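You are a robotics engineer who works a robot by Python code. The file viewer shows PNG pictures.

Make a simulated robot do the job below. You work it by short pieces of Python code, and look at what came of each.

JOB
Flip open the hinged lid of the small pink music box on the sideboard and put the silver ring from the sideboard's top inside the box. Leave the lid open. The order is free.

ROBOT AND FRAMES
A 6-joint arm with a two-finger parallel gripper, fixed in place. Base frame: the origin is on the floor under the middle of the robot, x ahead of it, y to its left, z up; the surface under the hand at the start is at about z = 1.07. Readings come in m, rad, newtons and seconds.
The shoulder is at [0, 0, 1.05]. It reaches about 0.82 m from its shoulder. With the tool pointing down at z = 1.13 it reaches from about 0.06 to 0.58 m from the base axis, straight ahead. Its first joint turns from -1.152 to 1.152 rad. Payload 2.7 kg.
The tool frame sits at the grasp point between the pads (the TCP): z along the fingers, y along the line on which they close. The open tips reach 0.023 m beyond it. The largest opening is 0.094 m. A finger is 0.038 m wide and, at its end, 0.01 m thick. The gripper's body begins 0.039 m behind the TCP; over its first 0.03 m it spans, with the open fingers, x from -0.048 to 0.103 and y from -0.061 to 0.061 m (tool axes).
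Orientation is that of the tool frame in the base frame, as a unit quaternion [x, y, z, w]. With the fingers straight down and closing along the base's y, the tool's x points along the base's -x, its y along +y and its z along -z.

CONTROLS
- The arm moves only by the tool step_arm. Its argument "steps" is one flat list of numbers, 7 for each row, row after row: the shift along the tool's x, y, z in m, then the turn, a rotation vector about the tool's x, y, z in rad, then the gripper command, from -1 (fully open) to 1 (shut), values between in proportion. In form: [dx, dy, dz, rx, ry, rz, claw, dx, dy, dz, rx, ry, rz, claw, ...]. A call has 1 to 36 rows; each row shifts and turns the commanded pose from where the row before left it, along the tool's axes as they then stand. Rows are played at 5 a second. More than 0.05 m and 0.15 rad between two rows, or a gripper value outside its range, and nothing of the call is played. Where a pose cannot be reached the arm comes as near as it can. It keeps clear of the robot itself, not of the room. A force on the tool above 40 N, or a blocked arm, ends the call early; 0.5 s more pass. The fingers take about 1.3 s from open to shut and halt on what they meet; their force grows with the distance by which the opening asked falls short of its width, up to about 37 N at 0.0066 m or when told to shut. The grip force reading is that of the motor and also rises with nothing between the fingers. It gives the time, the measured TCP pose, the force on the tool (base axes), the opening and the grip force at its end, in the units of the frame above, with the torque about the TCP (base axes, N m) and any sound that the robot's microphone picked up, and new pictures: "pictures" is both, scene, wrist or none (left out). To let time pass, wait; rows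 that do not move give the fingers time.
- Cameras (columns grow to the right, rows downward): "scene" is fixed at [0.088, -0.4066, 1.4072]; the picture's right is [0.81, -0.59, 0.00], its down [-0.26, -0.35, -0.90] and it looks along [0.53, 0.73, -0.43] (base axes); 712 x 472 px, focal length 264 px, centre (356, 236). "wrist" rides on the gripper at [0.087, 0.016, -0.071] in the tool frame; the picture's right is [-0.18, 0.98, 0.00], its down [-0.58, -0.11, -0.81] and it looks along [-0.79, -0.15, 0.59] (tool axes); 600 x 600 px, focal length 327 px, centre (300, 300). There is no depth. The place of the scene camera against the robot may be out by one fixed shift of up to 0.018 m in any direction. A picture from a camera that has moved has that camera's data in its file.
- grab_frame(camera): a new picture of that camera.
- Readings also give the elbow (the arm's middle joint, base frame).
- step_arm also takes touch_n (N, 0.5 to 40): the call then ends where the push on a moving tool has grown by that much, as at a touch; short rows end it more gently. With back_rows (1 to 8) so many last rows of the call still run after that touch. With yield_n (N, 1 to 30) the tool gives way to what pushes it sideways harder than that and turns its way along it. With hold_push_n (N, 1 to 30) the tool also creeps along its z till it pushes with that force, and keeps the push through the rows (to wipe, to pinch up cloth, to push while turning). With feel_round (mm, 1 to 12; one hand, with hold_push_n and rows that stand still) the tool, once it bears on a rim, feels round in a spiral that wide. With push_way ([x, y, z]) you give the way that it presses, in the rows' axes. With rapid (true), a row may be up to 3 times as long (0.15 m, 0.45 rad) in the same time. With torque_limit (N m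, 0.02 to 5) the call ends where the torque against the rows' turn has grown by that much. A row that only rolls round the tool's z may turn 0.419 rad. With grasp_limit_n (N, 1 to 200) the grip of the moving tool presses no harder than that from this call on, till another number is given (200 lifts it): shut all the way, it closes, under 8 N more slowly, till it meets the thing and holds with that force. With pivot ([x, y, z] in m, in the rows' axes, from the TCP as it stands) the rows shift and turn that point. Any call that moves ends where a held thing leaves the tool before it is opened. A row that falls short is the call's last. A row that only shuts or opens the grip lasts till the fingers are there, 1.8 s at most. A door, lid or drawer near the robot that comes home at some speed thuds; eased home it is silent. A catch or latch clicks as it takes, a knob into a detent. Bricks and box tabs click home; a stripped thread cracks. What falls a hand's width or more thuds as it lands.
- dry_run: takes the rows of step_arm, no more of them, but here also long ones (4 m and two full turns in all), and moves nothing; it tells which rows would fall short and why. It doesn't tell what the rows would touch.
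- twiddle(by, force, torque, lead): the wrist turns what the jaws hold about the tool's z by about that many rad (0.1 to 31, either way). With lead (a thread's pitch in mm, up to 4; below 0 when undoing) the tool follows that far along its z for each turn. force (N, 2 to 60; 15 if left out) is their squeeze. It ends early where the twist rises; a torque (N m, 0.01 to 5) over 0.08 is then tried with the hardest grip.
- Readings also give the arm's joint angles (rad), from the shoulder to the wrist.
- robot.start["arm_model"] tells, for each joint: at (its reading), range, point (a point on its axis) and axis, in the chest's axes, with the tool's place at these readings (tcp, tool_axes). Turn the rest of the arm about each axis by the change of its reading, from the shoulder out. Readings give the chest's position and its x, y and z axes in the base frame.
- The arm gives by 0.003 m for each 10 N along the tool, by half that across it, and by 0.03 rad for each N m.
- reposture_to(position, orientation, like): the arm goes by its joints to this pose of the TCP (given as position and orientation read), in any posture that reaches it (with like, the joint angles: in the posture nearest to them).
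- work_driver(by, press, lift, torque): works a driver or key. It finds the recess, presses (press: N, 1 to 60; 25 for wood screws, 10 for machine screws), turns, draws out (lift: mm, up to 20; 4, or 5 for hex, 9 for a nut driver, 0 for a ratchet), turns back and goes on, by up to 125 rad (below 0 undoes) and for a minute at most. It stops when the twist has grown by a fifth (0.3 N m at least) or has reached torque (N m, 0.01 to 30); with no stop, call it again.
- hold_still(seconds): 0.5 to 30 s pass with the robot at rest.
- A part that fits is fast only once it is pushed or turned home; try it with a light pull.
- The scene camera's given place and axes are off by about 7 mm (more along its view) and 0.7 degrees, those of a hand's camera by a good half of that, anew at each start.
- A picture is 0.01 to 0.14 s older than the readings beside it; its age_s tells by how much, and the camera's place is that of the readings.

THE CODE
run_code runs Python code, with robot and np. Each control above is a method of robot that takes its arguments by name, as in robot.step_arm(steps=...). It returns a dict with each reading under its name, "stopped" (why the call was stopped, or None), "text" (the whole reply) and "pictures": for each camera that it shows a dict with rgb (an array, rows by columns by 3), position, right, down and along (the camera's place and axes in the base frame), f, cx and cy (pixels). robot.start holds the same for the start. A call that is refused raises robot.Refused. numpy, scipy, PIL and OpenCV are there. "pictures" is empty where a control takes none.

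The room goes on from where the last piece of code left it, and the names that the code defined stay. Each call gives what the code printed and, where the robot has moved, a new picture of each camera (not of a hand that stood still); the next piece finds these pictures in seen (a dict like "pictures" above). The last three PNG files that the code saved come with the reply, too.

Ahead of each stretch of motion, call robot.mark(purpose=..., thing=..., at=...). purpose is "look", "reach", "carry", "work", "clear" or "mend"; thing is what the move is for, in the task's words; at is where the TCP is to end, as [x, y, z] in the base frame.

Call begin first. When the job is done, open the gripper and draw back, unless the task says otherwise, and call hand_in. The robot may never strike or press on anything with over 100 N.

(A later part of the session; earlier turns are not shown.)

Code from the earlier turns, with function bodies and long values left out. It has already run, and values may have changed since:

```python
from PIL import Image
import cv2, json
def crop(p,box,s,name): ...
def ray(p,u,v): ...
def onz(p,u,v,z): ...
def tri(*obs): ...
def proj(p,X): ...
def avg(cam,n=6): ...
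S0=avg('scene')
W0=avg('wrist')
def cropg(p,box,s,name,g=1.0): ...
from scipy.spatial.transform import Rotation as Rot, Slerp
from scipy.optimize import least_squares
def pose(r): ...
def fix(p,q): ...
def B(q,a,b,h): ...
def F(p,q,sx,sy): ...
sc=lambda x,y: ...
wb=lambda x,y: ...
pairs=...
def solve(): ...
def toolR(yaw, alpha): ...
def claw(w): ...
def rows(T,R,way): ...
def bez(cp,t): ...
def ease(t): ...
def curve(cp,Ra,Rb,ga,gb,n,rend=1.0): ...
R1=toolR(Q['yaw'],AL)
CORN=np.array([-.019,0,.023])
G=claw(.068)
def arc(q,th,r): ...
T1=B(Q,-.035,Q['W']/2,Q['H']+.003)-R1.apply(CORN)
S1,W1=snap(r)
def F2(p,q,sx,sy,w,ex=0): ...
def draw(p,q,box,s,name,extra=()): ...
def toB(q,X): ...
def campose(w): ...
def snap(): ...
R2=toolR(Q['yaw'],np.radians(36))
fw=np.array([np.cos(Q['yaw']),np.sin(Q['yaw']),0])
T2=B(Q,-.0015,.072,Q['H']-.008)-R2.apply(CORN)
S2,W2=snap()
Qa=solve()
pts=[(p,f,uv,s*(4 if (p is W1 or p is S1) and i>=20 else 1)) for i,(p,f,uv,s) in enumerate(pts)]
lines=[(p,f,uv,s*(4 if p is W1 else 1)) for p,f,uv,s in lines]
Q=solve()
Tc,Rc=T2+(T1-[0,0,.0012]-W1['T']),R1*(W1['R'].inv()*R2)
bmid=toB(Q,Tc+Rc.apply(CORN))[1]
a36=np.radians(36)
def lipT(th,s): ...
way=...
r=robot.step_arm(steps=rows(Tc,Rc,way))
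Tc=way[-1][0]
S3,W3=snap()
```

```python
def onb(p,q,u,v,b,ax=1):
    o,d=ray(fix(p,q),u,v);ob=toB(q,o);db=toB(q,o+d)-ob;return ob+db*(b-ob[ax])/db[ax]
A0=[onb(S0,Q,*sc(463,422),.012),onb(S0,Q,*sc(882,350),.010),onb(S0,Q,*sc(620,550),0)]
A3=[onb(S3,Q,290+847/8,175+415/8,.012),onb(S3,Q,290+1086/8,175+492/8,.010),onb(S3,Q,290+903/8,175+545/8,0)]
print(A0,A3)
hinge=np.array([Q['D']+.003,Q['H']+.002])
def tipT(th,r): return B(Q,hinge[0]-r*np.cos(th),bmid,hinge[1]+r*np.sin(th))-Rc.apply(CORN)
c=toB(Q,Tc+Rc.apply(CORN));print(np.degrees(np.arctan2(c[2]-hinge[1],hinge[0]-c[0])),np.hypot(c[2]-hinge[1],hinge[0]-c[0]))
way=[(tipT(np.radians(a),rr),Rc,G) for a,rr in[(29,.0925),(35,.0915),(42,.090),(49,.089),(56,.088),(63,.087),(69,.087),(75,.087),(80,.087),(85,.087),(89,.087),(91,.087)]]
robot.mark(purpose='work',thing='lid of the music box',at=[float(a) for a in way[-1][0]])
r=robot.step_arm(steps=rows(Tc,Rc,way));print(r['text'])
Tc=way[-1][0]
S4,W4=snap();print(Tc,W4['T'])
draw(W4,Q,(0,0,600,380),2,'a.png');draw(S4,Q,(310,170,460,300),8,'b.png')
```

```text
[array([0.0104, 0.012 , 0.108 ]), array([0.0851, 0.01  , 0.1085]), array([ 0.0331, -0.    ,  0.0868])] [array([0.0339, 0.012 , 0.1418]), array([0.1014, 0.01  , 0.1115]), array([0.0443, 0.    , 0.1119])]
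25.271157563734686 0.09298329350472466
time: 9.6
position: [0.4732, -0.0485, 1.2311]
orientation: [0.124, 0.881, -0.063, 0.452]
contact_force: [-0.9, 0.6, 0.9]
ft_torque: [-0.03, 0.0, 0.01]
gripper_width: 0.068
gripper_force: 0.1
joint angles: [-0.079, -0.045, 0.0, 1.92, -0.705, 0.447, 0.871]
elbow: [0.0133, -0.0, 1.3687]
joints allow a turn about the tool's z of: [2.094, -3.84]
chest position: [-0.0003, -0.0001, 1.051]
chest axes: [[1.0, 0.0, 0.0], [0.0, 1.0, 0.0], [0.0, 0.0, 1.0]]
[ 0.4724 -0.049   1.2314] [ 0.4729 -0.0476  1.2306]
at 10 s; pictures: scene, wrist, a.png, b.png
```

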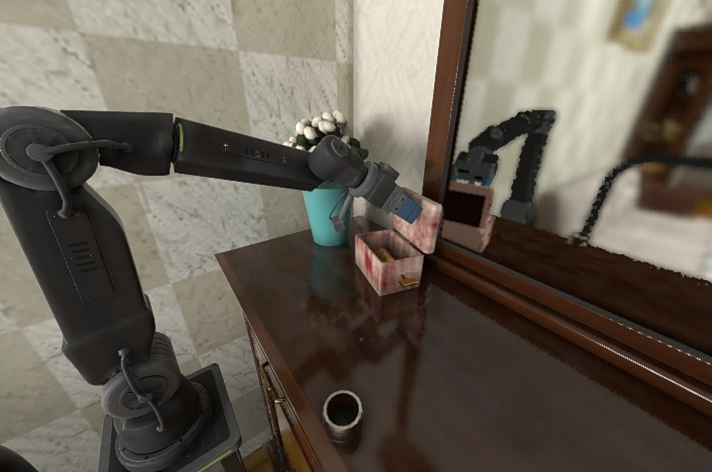

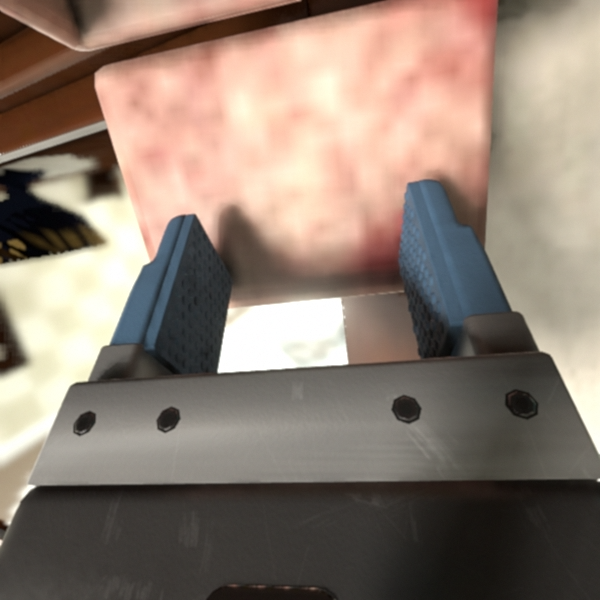

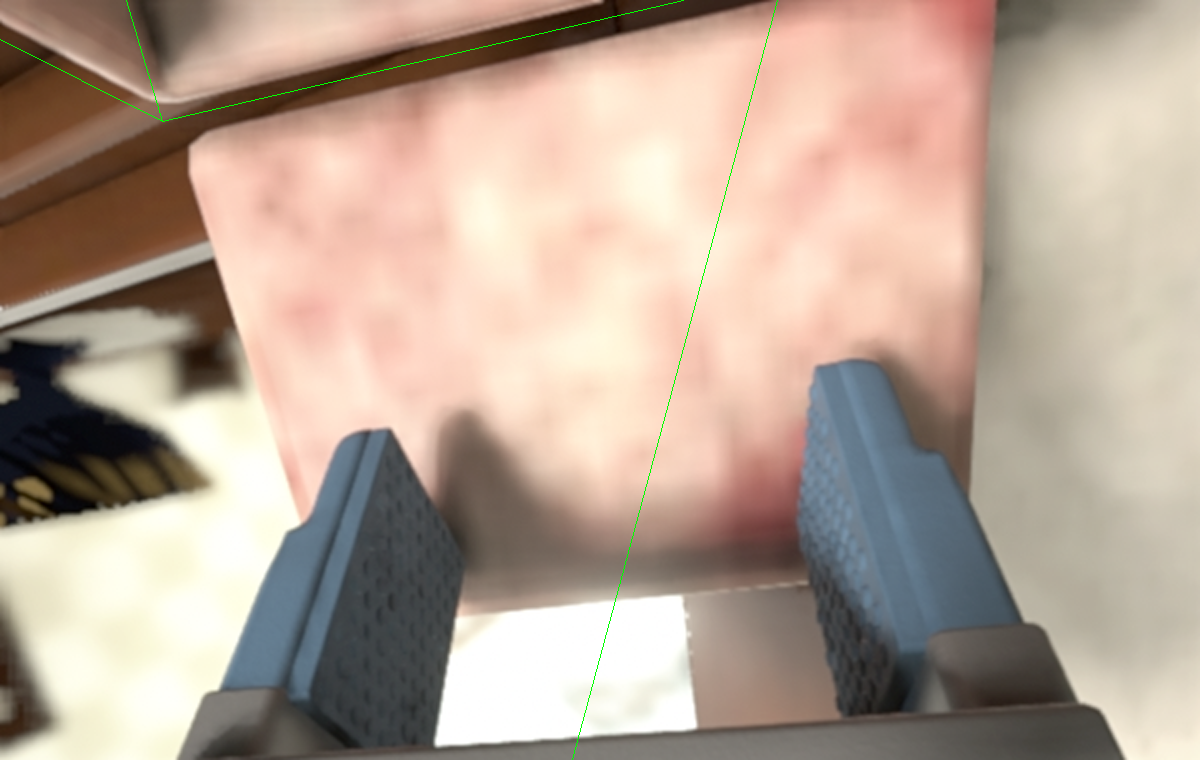

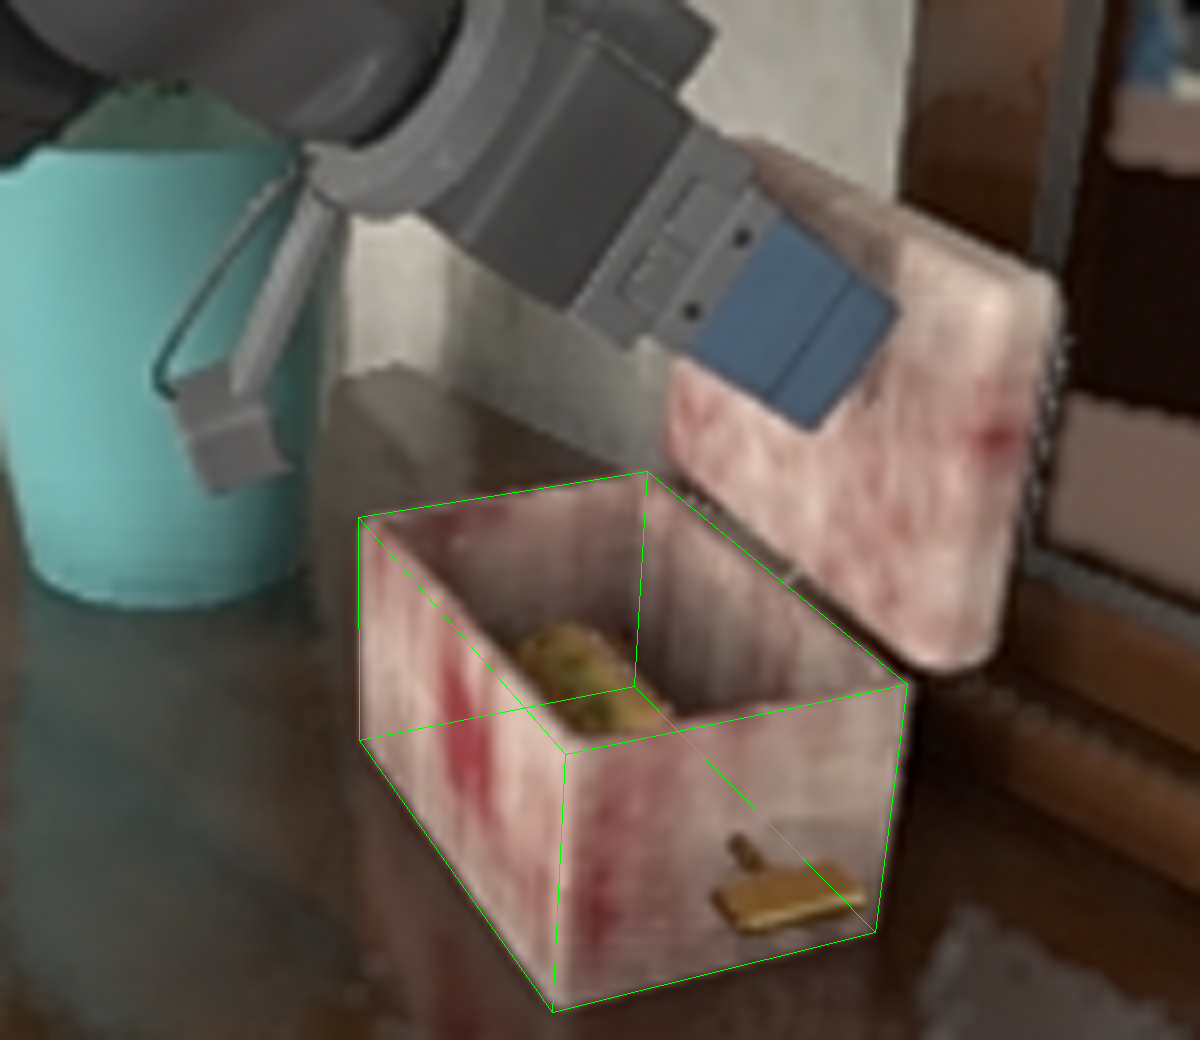

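```python
Sf=fix(S4,Q)
print('table back',onz(Sf,360,215.6,Q['tz']),onz(Sf,390,228,Q['tz']))
def tri2(*obs):
    A=np.zeros((2,2));b=np.zeros(2);L=[]
    for p,u,v in obs:
        o,d=ray(fix(p,Q),u,v);d=d[:2]/np.linalg.norm(d[:2]);M=np.eye(2)-np.outer(d,d);A+=M;b+=M@o[:2];L.append((o[:2],M))
    x=np.linalg.solve(A,b);return x,[round(float(np.linalg.norm(M@(x-o))),4) for o,M in L]
print('frame outer edge',tri2((S4,310+905/8,170+100/8),(W1,783/2,670/2),(W3,80+640/2,680/2),(W0,320+478/4,110+770/4)))
print('frame inner edge',tri2((S4,310+1050/8,170+100/8),(W1,694/2,680/2),(W3,80+536/2,690/2),(W4,690/2,660/2)))
print('lid side',[onb(S4,Q,310+u/8,170+v/8,0) for u,v in[(1062,300),(997,640),(1005,300),(943,660)]])
print('lid corner W',onb(W4,Q,187/2,140/2,0),onb(W4,Q,300/2,510/2,0),onb(W4,Q,995/2,10/2,Q['W']),onb(W4,Q,970/2,480/2,Q['W']))
for a in (91,95,100,105):
    t=np.radians(a)
    print(a,[B(Q,hinge[0]-.088*np.cos(t)+.033*np.sin(t),b,0)[:2] for b in(.01,.07,.10,.13)])
print('drum',[onb(S4,Q,310+u/8,170+v/8,.047,0) for u,v in[(560,620),(605,640),(675,715),(520,650)]])
cropg(S4,(350,220,430,275),14,'a.png',.6);cropg(S4,(310,380,376,452),14,'b.png',.6);
```

```text
table back [0.6293 0.2805 1.0691] [0.6391 0.1378 1.0691]
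frame outer edge (array([ 0.5794, -0.0197]), [0.0008, 0.0009, 0.0002, 0.0013])
frame inner edge (array([ 0.5789, -0.0696]), [0.0, 0.0006, 0.0002, 0.0008])
lid side [array([0.1238, 0.    , 0.1723]), array([ 0.1194, -0.    ,  0.0829]), array([0.1076, 0.    , 0.1743]), array([0.1038, 0.    , 0.0802])]
lid corner W [0.0995 0.     0.0764] [0.1021 0.     0.1476] [0.0926 0.1391 0.086 ] [0.0966 0.1391 0.1578]
91 [array([ 0.5159, -0.1246]), array([ 0.5326, -0.0669]), array([ 0.5409, -0.0381]), array([ 0.5493, -0.0093])]
95 [array([ 0.5216, -0.1263]), array([ 0.5383, -0.0686]), array([ 0.5467, -0.0398]), array([ 0.555, -0.011])]
100 [array([ 0.5286, -0.1283]), array([ 0.5453, -0.0706]), array([ 0.5536, -0.0418]), array([ 0.562, -0.013])]
105 [array([ 0.5352, -0.1302]), array([ 0.5519, -0.0725]), array([ 0.5602, -0.0437]), array([ 0.5686, -0.0149])]
drum [array([0.047 , 0.1   , 0.0523]), array([0.047 , 0.072 , 0.0601]), array([0.047 , 0.0315, 0.0587]), array([0.047 , 0.126 , 0.0291])]
at 10 s; pictures: a.png, b.png
```

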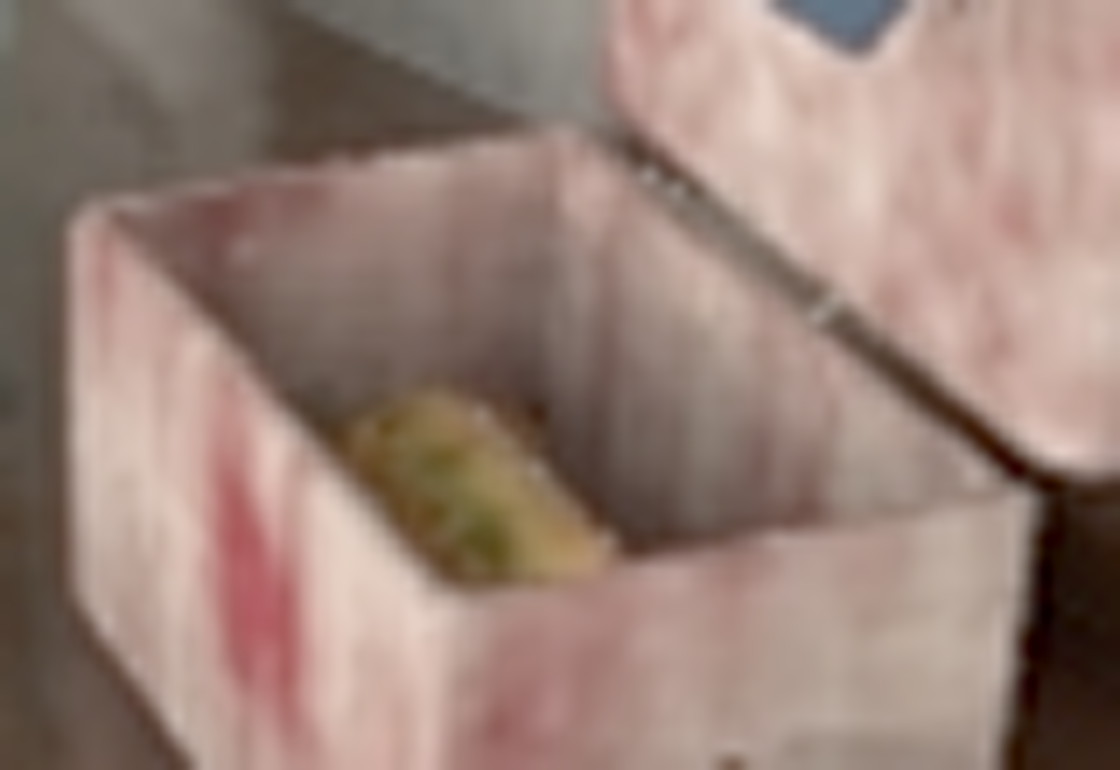

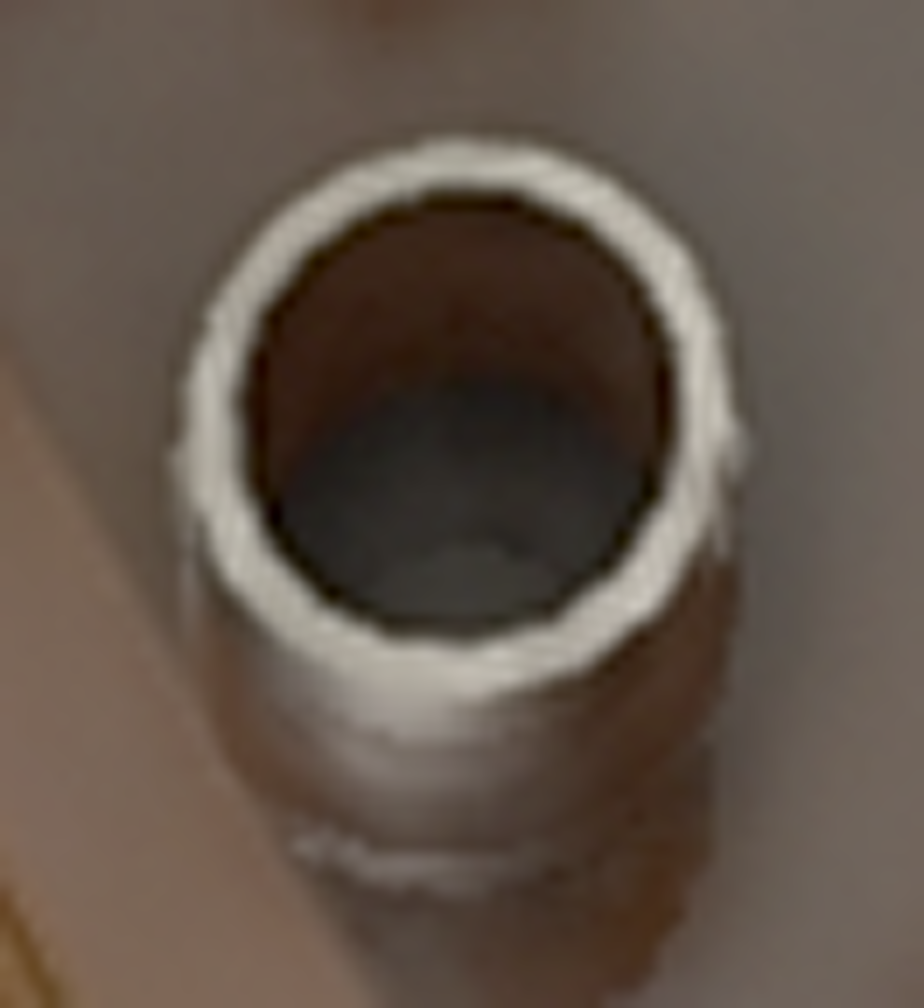

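```python
way=[(tipT(np.radians(a),rr),Rc,G) for a,rr in[(93.5,.087),(96,.087),(98,.087),(99,.087)]]
robot.mark(purpose='work',thing='lid of the music box',at=[float(a) for a in way[-1][0]])
r=robot.step_arm(steps=rows(Tc,Rc,way),touch_n=2.5);print(r['text'],r['stopped'])
Tc=way[-1][0]
S5,W5=snap();print(Tc,W5['T'])
draw(S5,Q,(310,170,460,300),8,'b.png')
rb=lambda u,v:(310+u/14,380+v/14)
pb=onz(Sf,*rb(470,378),Q['tz']);print('inner far bottom',pb,'outer near bottom',onz(Sf,*rb(450,872),Q['tz']))
for h in(.025,.03,.035):
    z=Q['tz']+h
    E=[onz(Sf,*rb(*uv),z) for uv in[(470,143),(455,688),(190,410),(733,410)]]
    print(h,onz(Sf,*rb(470,190),z),(E[0]+E[1])/2,(E[2]+E[3])/2,np.linalg.norm(E[0]-E[1]),np.linalg.norm(E[2]-E[3]),onz(fix(W0,Q),180,14.5,z))
```

```text
time: 10.6
position: [0.4835, -0.0519, 1.2306]
orientation: [0.124, 0.881, -0.063, 0.452]
contact_force: [0.0, 0.5, -0.4]
ft_torque: [0.0, -0.04, -0.01]
gripper_width: 0.068
gripper_force: 0.1
joint angles: [-0.066, -0.012, 0.0, 1.883, -0.688, 0.443, 0.846]
elbow: [0.0228, 0.0003, 1.3702]
joints allow a turn about the tool's z of: [2.094, -3.84]
chest position: [-0.0003, -0.0001, 1.051]
chest axes: [[1.0, 0.0, 0.0], [0.0, 1.0, 0.0], [0.0, 0.0, 1.0]] None
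[ 0.484  -0.0523  1.2303] [ 0.484  -0.0507  1.2307]
inner far bottom [ 0.2068 -0.2351  1.0691] outer near bottom [ 0.1835 -0.2664  1.0691]
0.025 [ 0.2077 -0.2348  1.0941] [ 0.1972 -0.2491  1.0941] [ 0.1965 -0.2498  1.0941] 0.044047783433196354 0.04478732881114437 [ 0.2189 -0.256   1.0941]
0.03 [ 0.2059 -0.2376  1.0991] [ 0.1956 -0.2517  1.0991] [ 0.1949 -0.2524  1.0991] 0.04334221096597687 0.04406991005300466 [ 0.218  -0.2544  1.0991]
0.035 [ 0.2041 -0.2404  1.1041] [ 0.1939 -0.2543  1.1041] [ 0.1933 -0.255   1.1041] 0.04263663849875736 0.043352491294864945 [ 0.2172 -0.2527  1.1041]
at 11 s; pictures: scene, wrist, b.png
```

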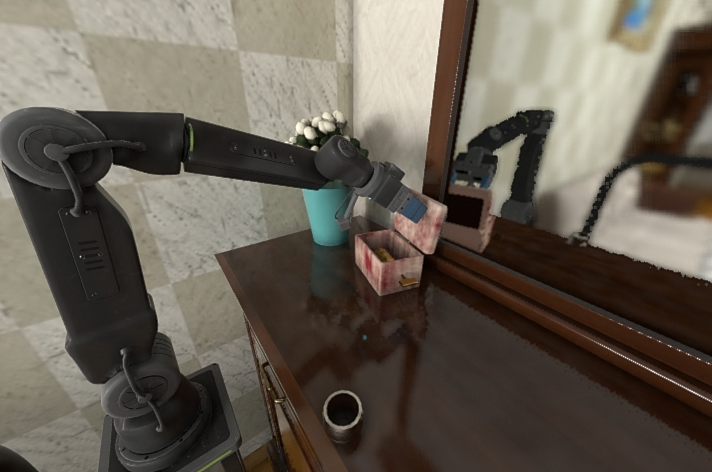

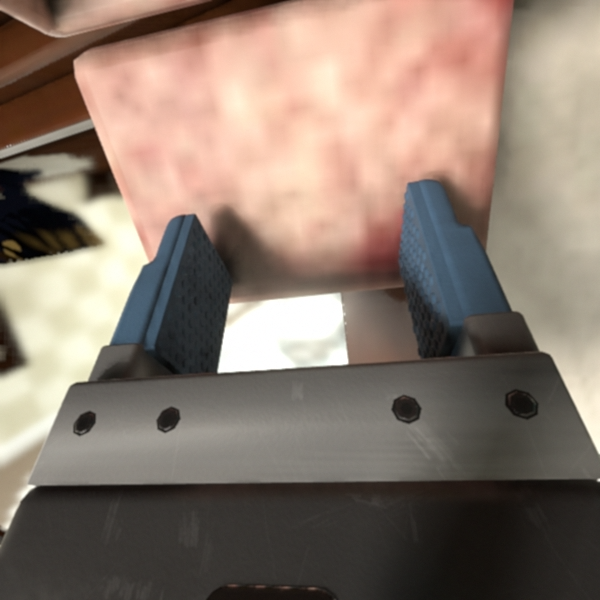

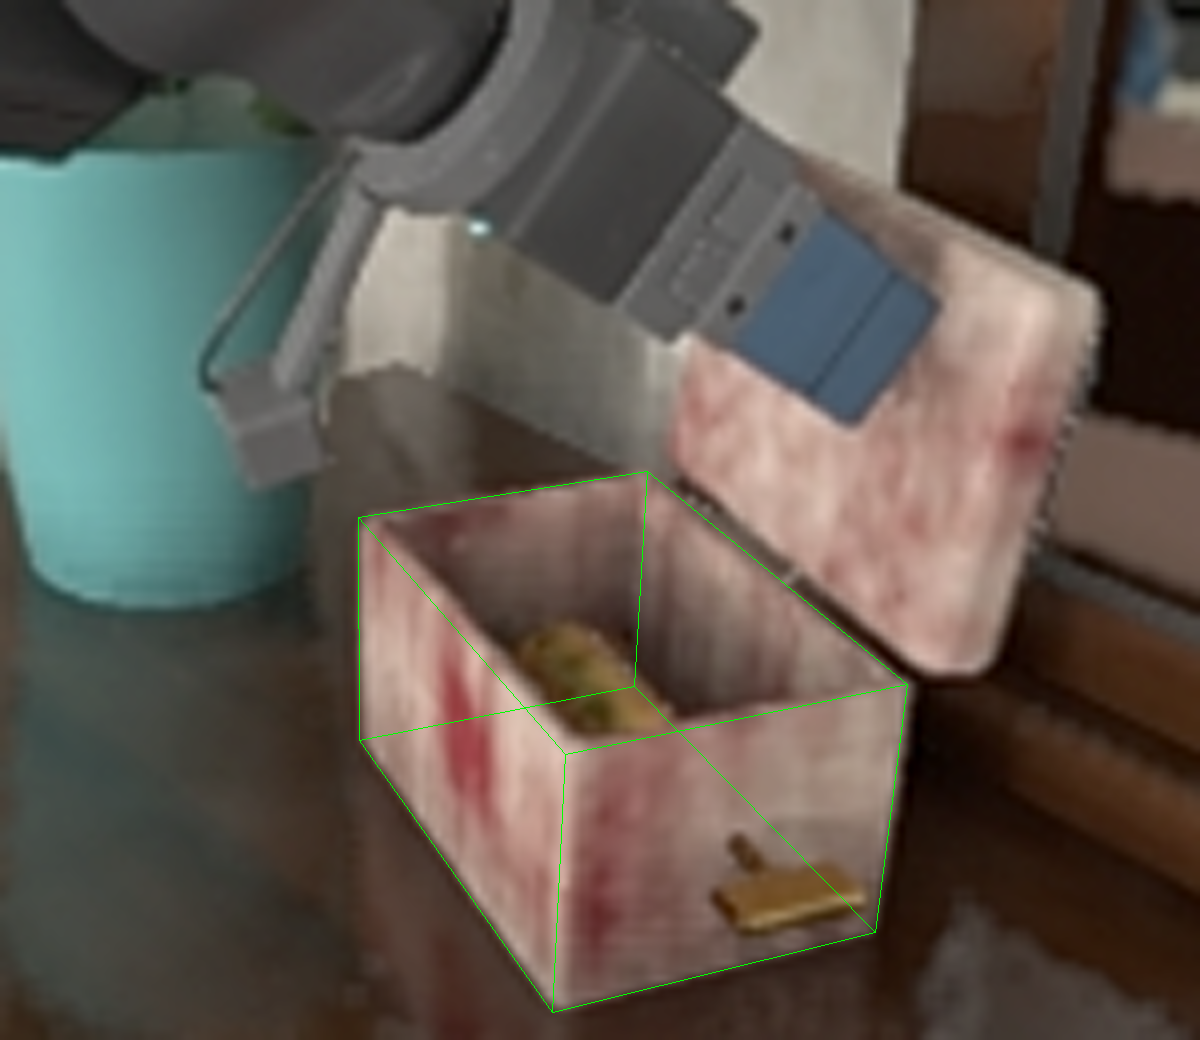

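```python
R6=toolR(Q['yaw'],np.radians(80));T6=B(Q,.012,.04,.185)
way=curve([Tc,Tc-fw*.03+[0,0,.015],T6],Rc,R6,G,G,9)
print(robot.dry_run(steps=rows(Tc,Rc,way))['text'])
robot.mark(purpose='clear',thing='lid of the music box',at=[float(a) for a in T6])
r=robot.step_arm(steps=rows(Tc,Rc,way));print(r['text'],r['stopped'])
Tc,Rc=T6,R6
S6,W6=snap();print(Tc,W6['T'])
draw(W6,Q,(200,0,600,300),3,'a.png')
```

```text
every row is in reach
time: 12.7
position: [0.4095, -0.0619, 1.2549]
orientation: [0.139, 0.987, -0.013, 0.085]
contact_force: [0.1, -0.4, 0.4]
ft_torque: [0.0, -0.01, 0.02]
gripper_width: 0.068
gripper_force: 0.0
joint angles: [0.012, 0.119, 0.0, 1.36, -0.047, 1.497, 0.265]
elbow: [0.065, -0.0001, 1.3656]
joints allow a turn about the tool's z of: [2.618, -3.142]
chest position: [-0.0003, -0.0001, 1.051]
chest axes: [[1.0, 0.0, 0.0], [0.0, 1.0, 0.0], [0.0, 0.0, 1.0]] None
[ 0.4095 -0.0625  1.2541] [ 0.4093 -0.061   1.2546]
at 13 s; pictures: scene, wrist, a.png
```

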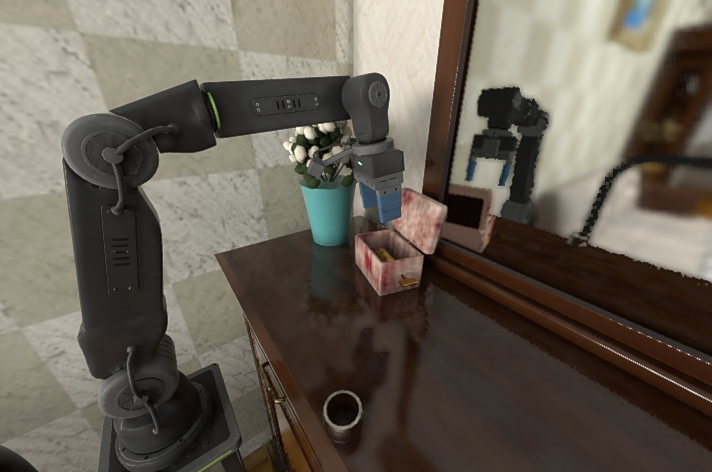

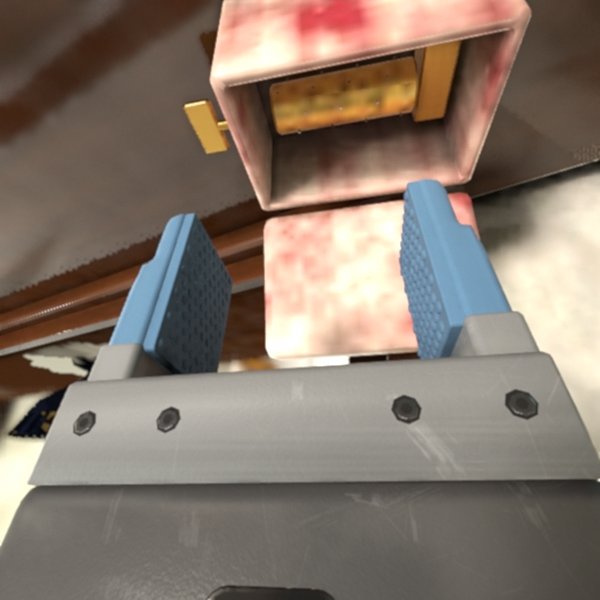

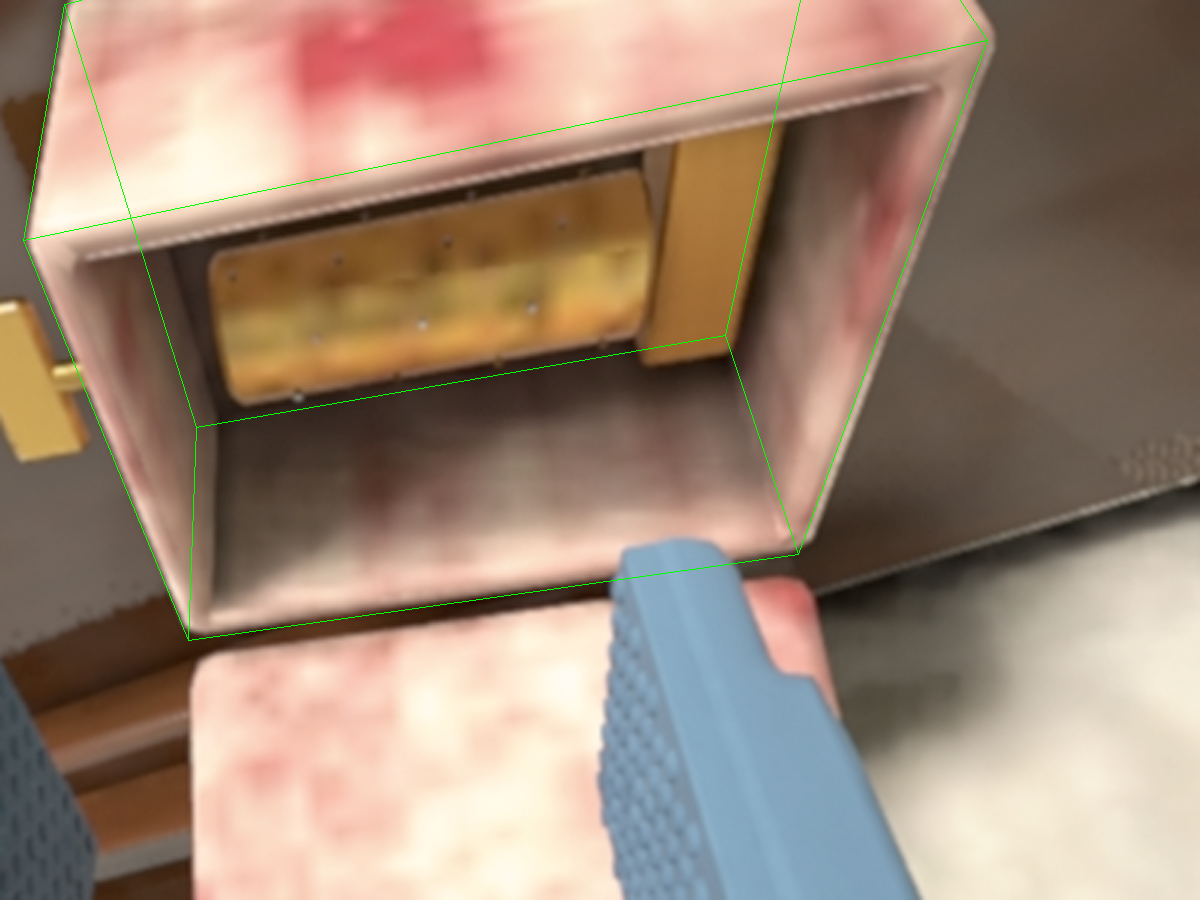

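```python
w6=lambda x,y:(200+x/3,y/3); s4=lambda x,y:(350+x/14,220+y/14)
def rayB(p,u,v):
    o,d=ray(fix(p,Q),u,v);ob=toB(Q,o);return ob,toB(Q,o+d)-ob
ob=[(W6,w6(420,210)),(W6,w6(450,370)),(S4,s4(560,500))]
def f(x):
    r=[]
    for p,uv in ob:
        o,d=rayB(p,*uv);d2=d[[0,2]]/np.linalg.norm(d[[0,2]]);e=x[:2]-o[[0,2]]
        r.append(abs(d2[0]*e[1]-d2[1]*e[0])-x[2])
    return r
dr=least_squares(f,[.045,.035,.02],x_scale=.001).x;print('drum a,h,r',dr)
print('ends',onb(W6,Q,*w6(218,335),dr[1]+dr[2]*.8,2),onb(W6,Q,*w6(655,240),dr[1]+dr[2]*.8,2))
print('rim inner',[onb(W6,Q,*w6(*uv),Q['H']-.001,2) for uv in[(78,262),(942,86),(790,535),(208,618)]])
print('bar corner',toB(Q,tri((fix(W6,Q),*w6(732,352)),(fix(S4,Q),*s4(535,400)))[0]))
for h in(.01,.02,.03):print(h,[onb(W6,Q,*w6(*uv),h,2) for uv in[(643,366),(732,352),(680,140),(785,120)]])
print('key root',toB(Q,tri((fix(S0,Q),*sc(680,783)),(fix(W0,Q),*wb(285,513)))[0]))
cropg(W6,(240,20,500,170),5,'a.png',.55);cropg(S6,(350,220,430,275),14,'b.png',.6);
```

```text
drum a,h,r [0.0445 0.0379 0.0143]
ends [0.0374 0.0214 0.0494] [0.035  0.1049 0.0494]
rim inner [array([0.0052, 0.0068, 0.0743]), array([0.0051, 0.1356, 0.0743]), array([0.0888, 0.1363, 0.0743]), array([0.0886, 0.0063, 0.0743])]
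bar corner [0.0842 0.1335 0.0237]
0.01 [array([0.0909, 0.1168, 0.01  ]), array([0.0912, 0.1382, 0.01  ]), array([0.0403, 0.1176, 0.01  ]), array([0.0406, 0.138 , 0.01  ])]
0.02 [array([0.0832, 0.1141, 0.02  ]), array([0.0835, 0.1345, 0.02  ]), array([0.0349, 0.1148, 0.02  ]), array([0.0351, 0.1344, 0.02  ])]
0.03 [array([0.0755, 0.1114, 0.03  ]), array([0.0758, 0.1309, 0.03  ]), array([0.0294, 0.1121, 0.03  ]), array([0.0296, 0.1307, 0.03  ])]
key root [ 0.0473 -0.0008  0.0399]
at 13 s; pictures: a.png, b.png
```

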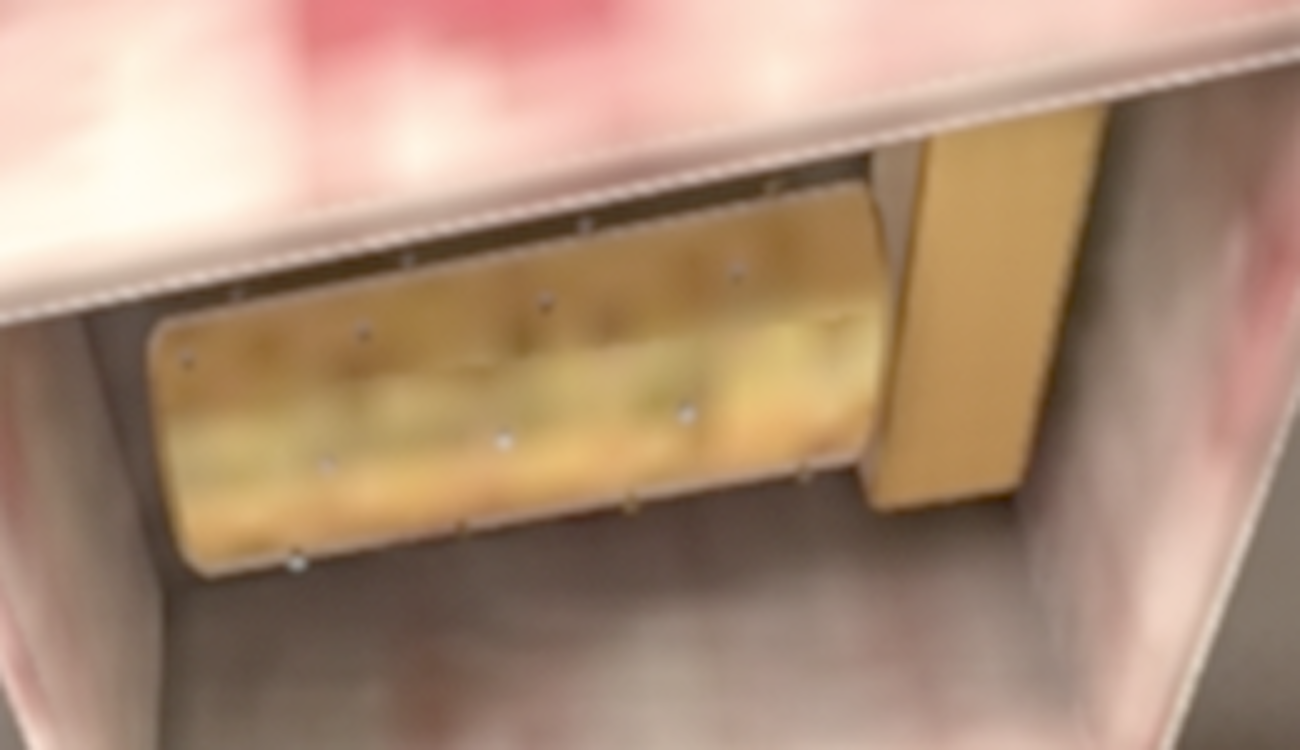

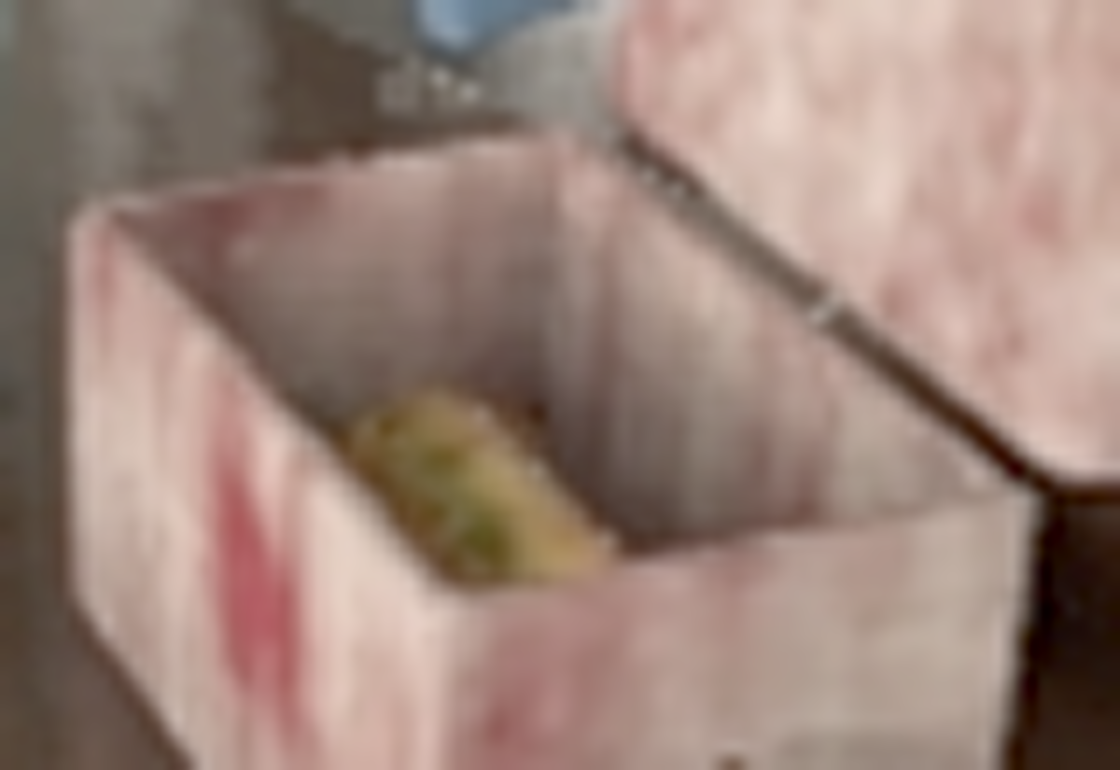

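```python
def ontool(p,u,v,val,ax):
    o,d=ray(fix(p,Q),u,v);o=p['R'].inv().apply(o-p['T']);d=p['R'].inv().apply(d);return o+d*(val-o[ax])/d[ax]
print('rail corners W',ontool(W0,143/2,770/2,-.039,2),ontool(W0,1103/2,706/2,-.039,2))
print('body S',[ontool(S0,160+u/5,v/5,x,0) for u,v,x in[(850,460,.028),(1090,470,-.028),(1098,250,-.028)]])
print('finger profile',[ontool(W0,u/2,v/2,.016,0) for u,v in[(975,355),(1022,430),(1048,436),(1100,520),(1158,610),(1200,650)]])
RC=np.array([.196,-.250,Q['tz']])
yg=np.radians(10);Rg=toolR(yg,np.radians(65));fg=np.array([np.cos(yg),np.sin(yg),0])
Tg=RC-fg*.0063+[0,0,.033]
Tp=Tg-Rg.apply([0,0,.055])
way=curve([Tc,Tc+[-.09,-.07,.0],Tp-Rg.apply([0,0,.05]),Tp],Rc,Rg,G,G,11)
Rp=toolR(Q['yaw']+np.pi/2,np.pi/2)
print(robot.dry_run(steps=rows(Tc,Rc,way+[(Tg,Rg,G),(Tg+[0,0,.1],Rg,G),(B(Q,.046,.11,.14),Rp,G),(B(Q,.046,.11,.07),Rp,G)]))['text'])
print(np.abs(np.linalg.norm(np.array(rows(Tc,Rc,way)).reshape(-1,7)[:,:3],axis=1)).max())
```

```text
rail corners W [ 0.0224 -0.0515 -0.039 ] [ 0.0225  0.0501 -0.039 ]
body S [array([ 0.028 , -0.0527, -0.0587]), array([-0.028 , -0.0446, -0.0592]), array([-0.028 , -0.0449, -0.0923])]
finger profile [array([0.016 , 0.0596, 0.0233]), array([0.016 , 0.0603, 0.0055]), array([0.016 , 0.063 , 0.0037]), array([ 0.016 ,  0.0632, -0.0118]), array([ 0.016 ,  0.0636, -0.0252]), array([ 0.016 ,  0.0652, -0.0305])]
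every row is in reach
0.04650710479999704
at 13 s; pictures: scene, wrist
```

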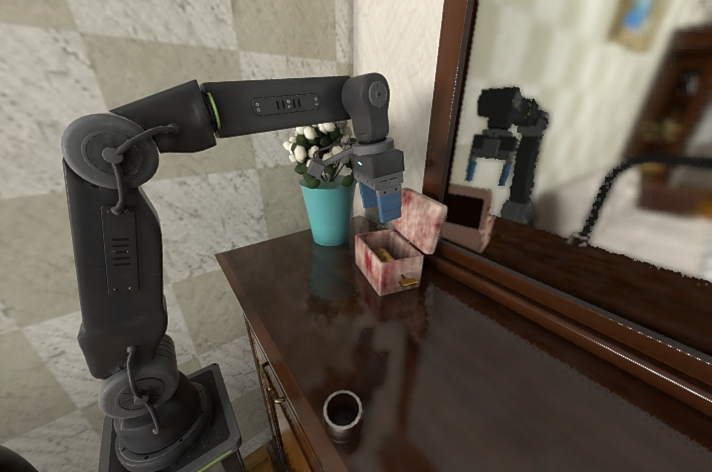

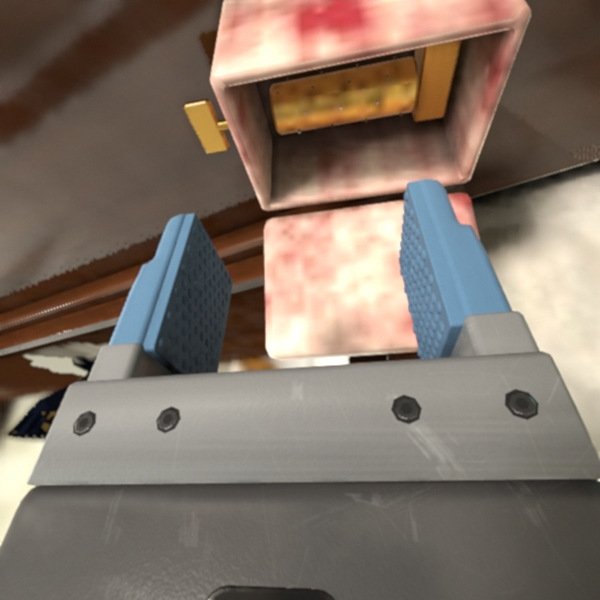

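```python
robot.mark(purpose='reach',thing='silver ring',at=[float(a) for a in Tp])
r=robot.step_arm(steps=rows(Tc,Rc,way));print(r['text'],r['stopped'])
Tc,Rc=Tp,Rg
S7,W7=snap();print(Tc,W7['T'])
def drawring(p,box,s,name,C,rad,H,Rr=Rot.identity(),g=.7):
    im=cropg(p,box,s,name,g);pf=fix(p,Q)
    for h in(0,H):
        for t in np.linspace(0,2*np.pi,40):
            q=(proj(pf,C+Rr.apply([rad*np.cos(t),rad*np.sin(t),h]))-box[:2])*s
            cv2.circle(im,tuple(int(v) for v in q),1,(0,255,0),-1)
    Image.fromarray(im).save(name)
drawring(W7,(190,30,370,210),5,'a.png',RC,.0225,.027);drawring(S7,(280,330,390,460),8,'b.png',RC,.0225,.027)
```

```text
time: 15.4
position: [0.1673, -0.2561, 1.1521]
orientation: [-0.083, 0.973, 0.018, 0.216]
contact_force: [0.1, 0.0, 0.2]
ft_torque: [0.01, -0.01, 0.0]
gripper_width: 0.068
gripper_force: 0.0
joint angles: [1.07, -0.192, 0.0, 1.979, 0.438, 1.236, -1.361]
elbow: [-0.017, 0.0291, 1.3685]
joints allow a turn about the tool's z of: [4.363, -1.571]
chest position: [-0.0003, -0.0001, 1.051]
chest axes: [[1.0, 0.0, 0.0], [0.0, 1.0, 0.0], [0.0, 0.0, 1.0]] None
[ 0.1669 -0.2551  1.152 ] [ 0.1667 -0.2552  1.1526]
at 15 s; pictures: scene, wrist, a.png, b.png
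```

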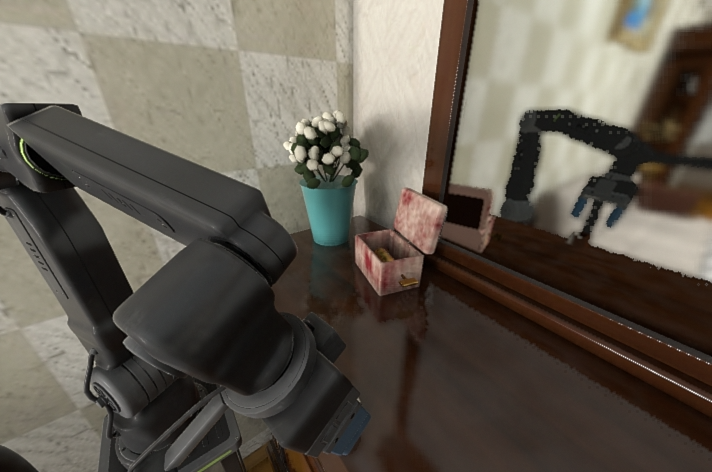

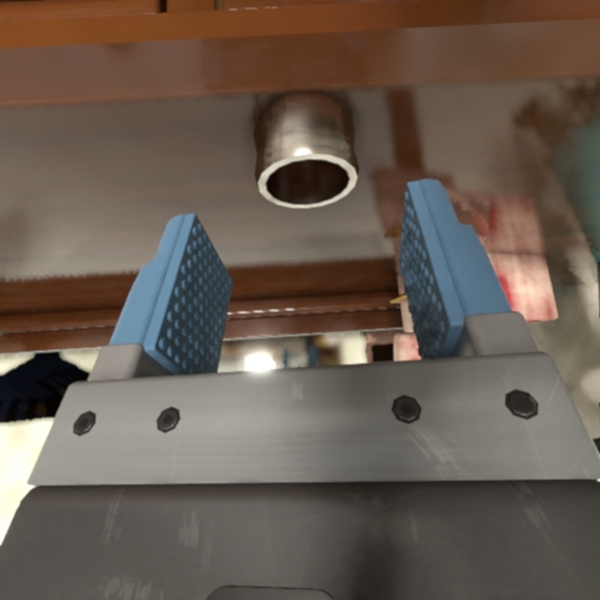

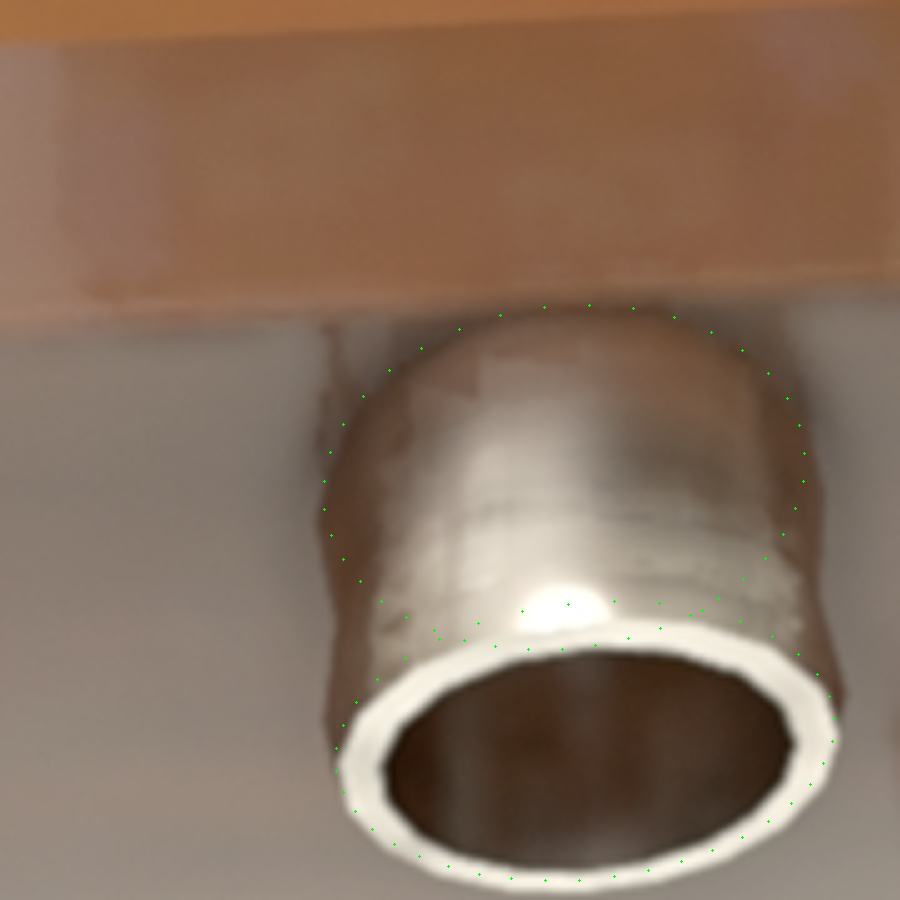

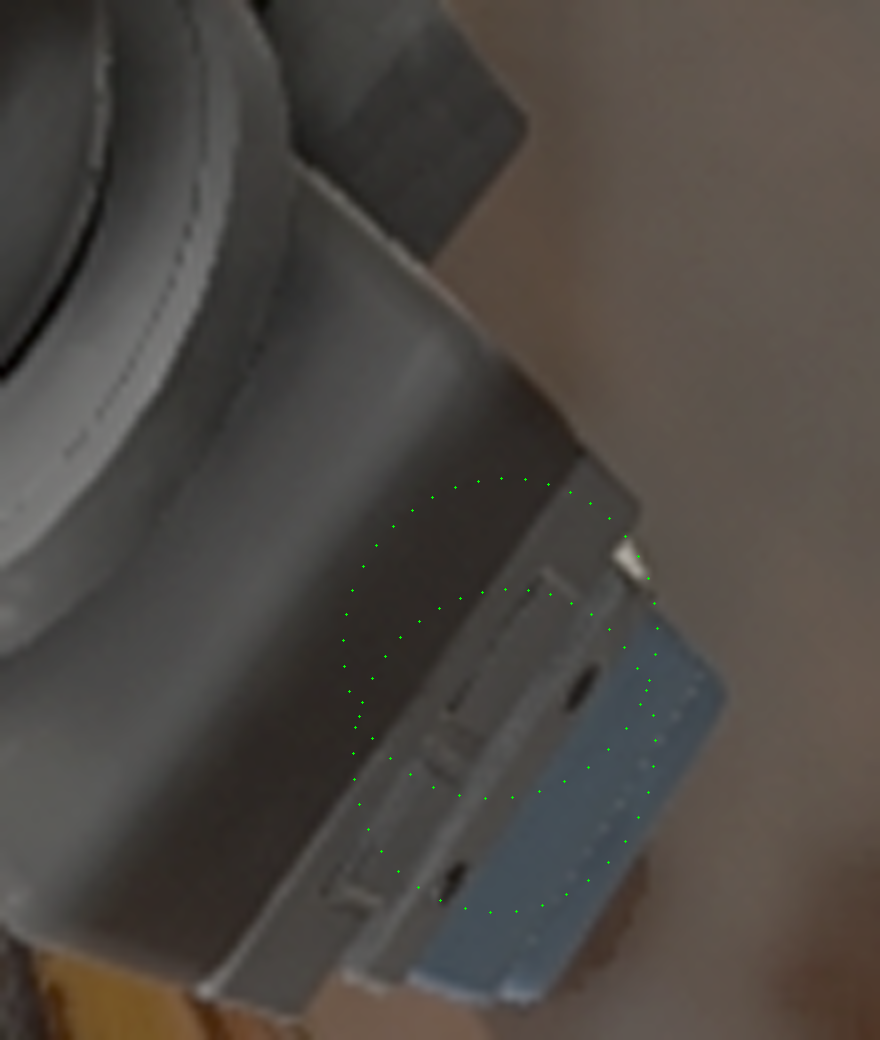

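```python
RC=RC+[0,.0003,0]
Tg=RC-fg*.005+[0,0,.0325]
way=curve([Tc,Tg],Rc,Rg,G,G,5)+[(Tg,Rg,1.0)]
robot.mark(purpose='reach',thing='silver ring',at=[float(a) for a in Tg])
r=robot.step_arm(steps=rows(Tc,Rc,way),grasp_limit_n=15);print(r['text'],r['stopped'])
Tc=Tg
S8,W8=snap();print(Tc,W8['T'])
drawring(W8,(180,130,460,360),4,'a.png',RC,.0225,.0285)
```

```text
time: 18.3
position: [0.1911, -0.2495, 1.1022]
orientation: [-0.084, 0.972, 0.019, 0.217]
contact_force: [0.1, 0.1, 1.1]
ft_torque: [0.02, 0.0, -0.02]
gripper_width: 0.0454
gripper_force: 13.4
joint angles: [0.991, -0.136, 0.0, 2.086, 0.461, 1.056, -1.363]
elbow: [-0.0083, 0.0128, 1.3707]
joints allow a turn about the tool's z of: [4.363, -1.571]
chest position: [-0.0003, -0.0001, 1.051]
chest axes: [[1.0, 0.0, 0.0], [0.0, 1.0, 0.0], [0.0, 0.0, 1.0]] None
[ 0.1911 -0.2506  1.1016] [ 0.191  -0.2484  1.102 ]
at 18 s; pictures: scene, wrist, a.png
```

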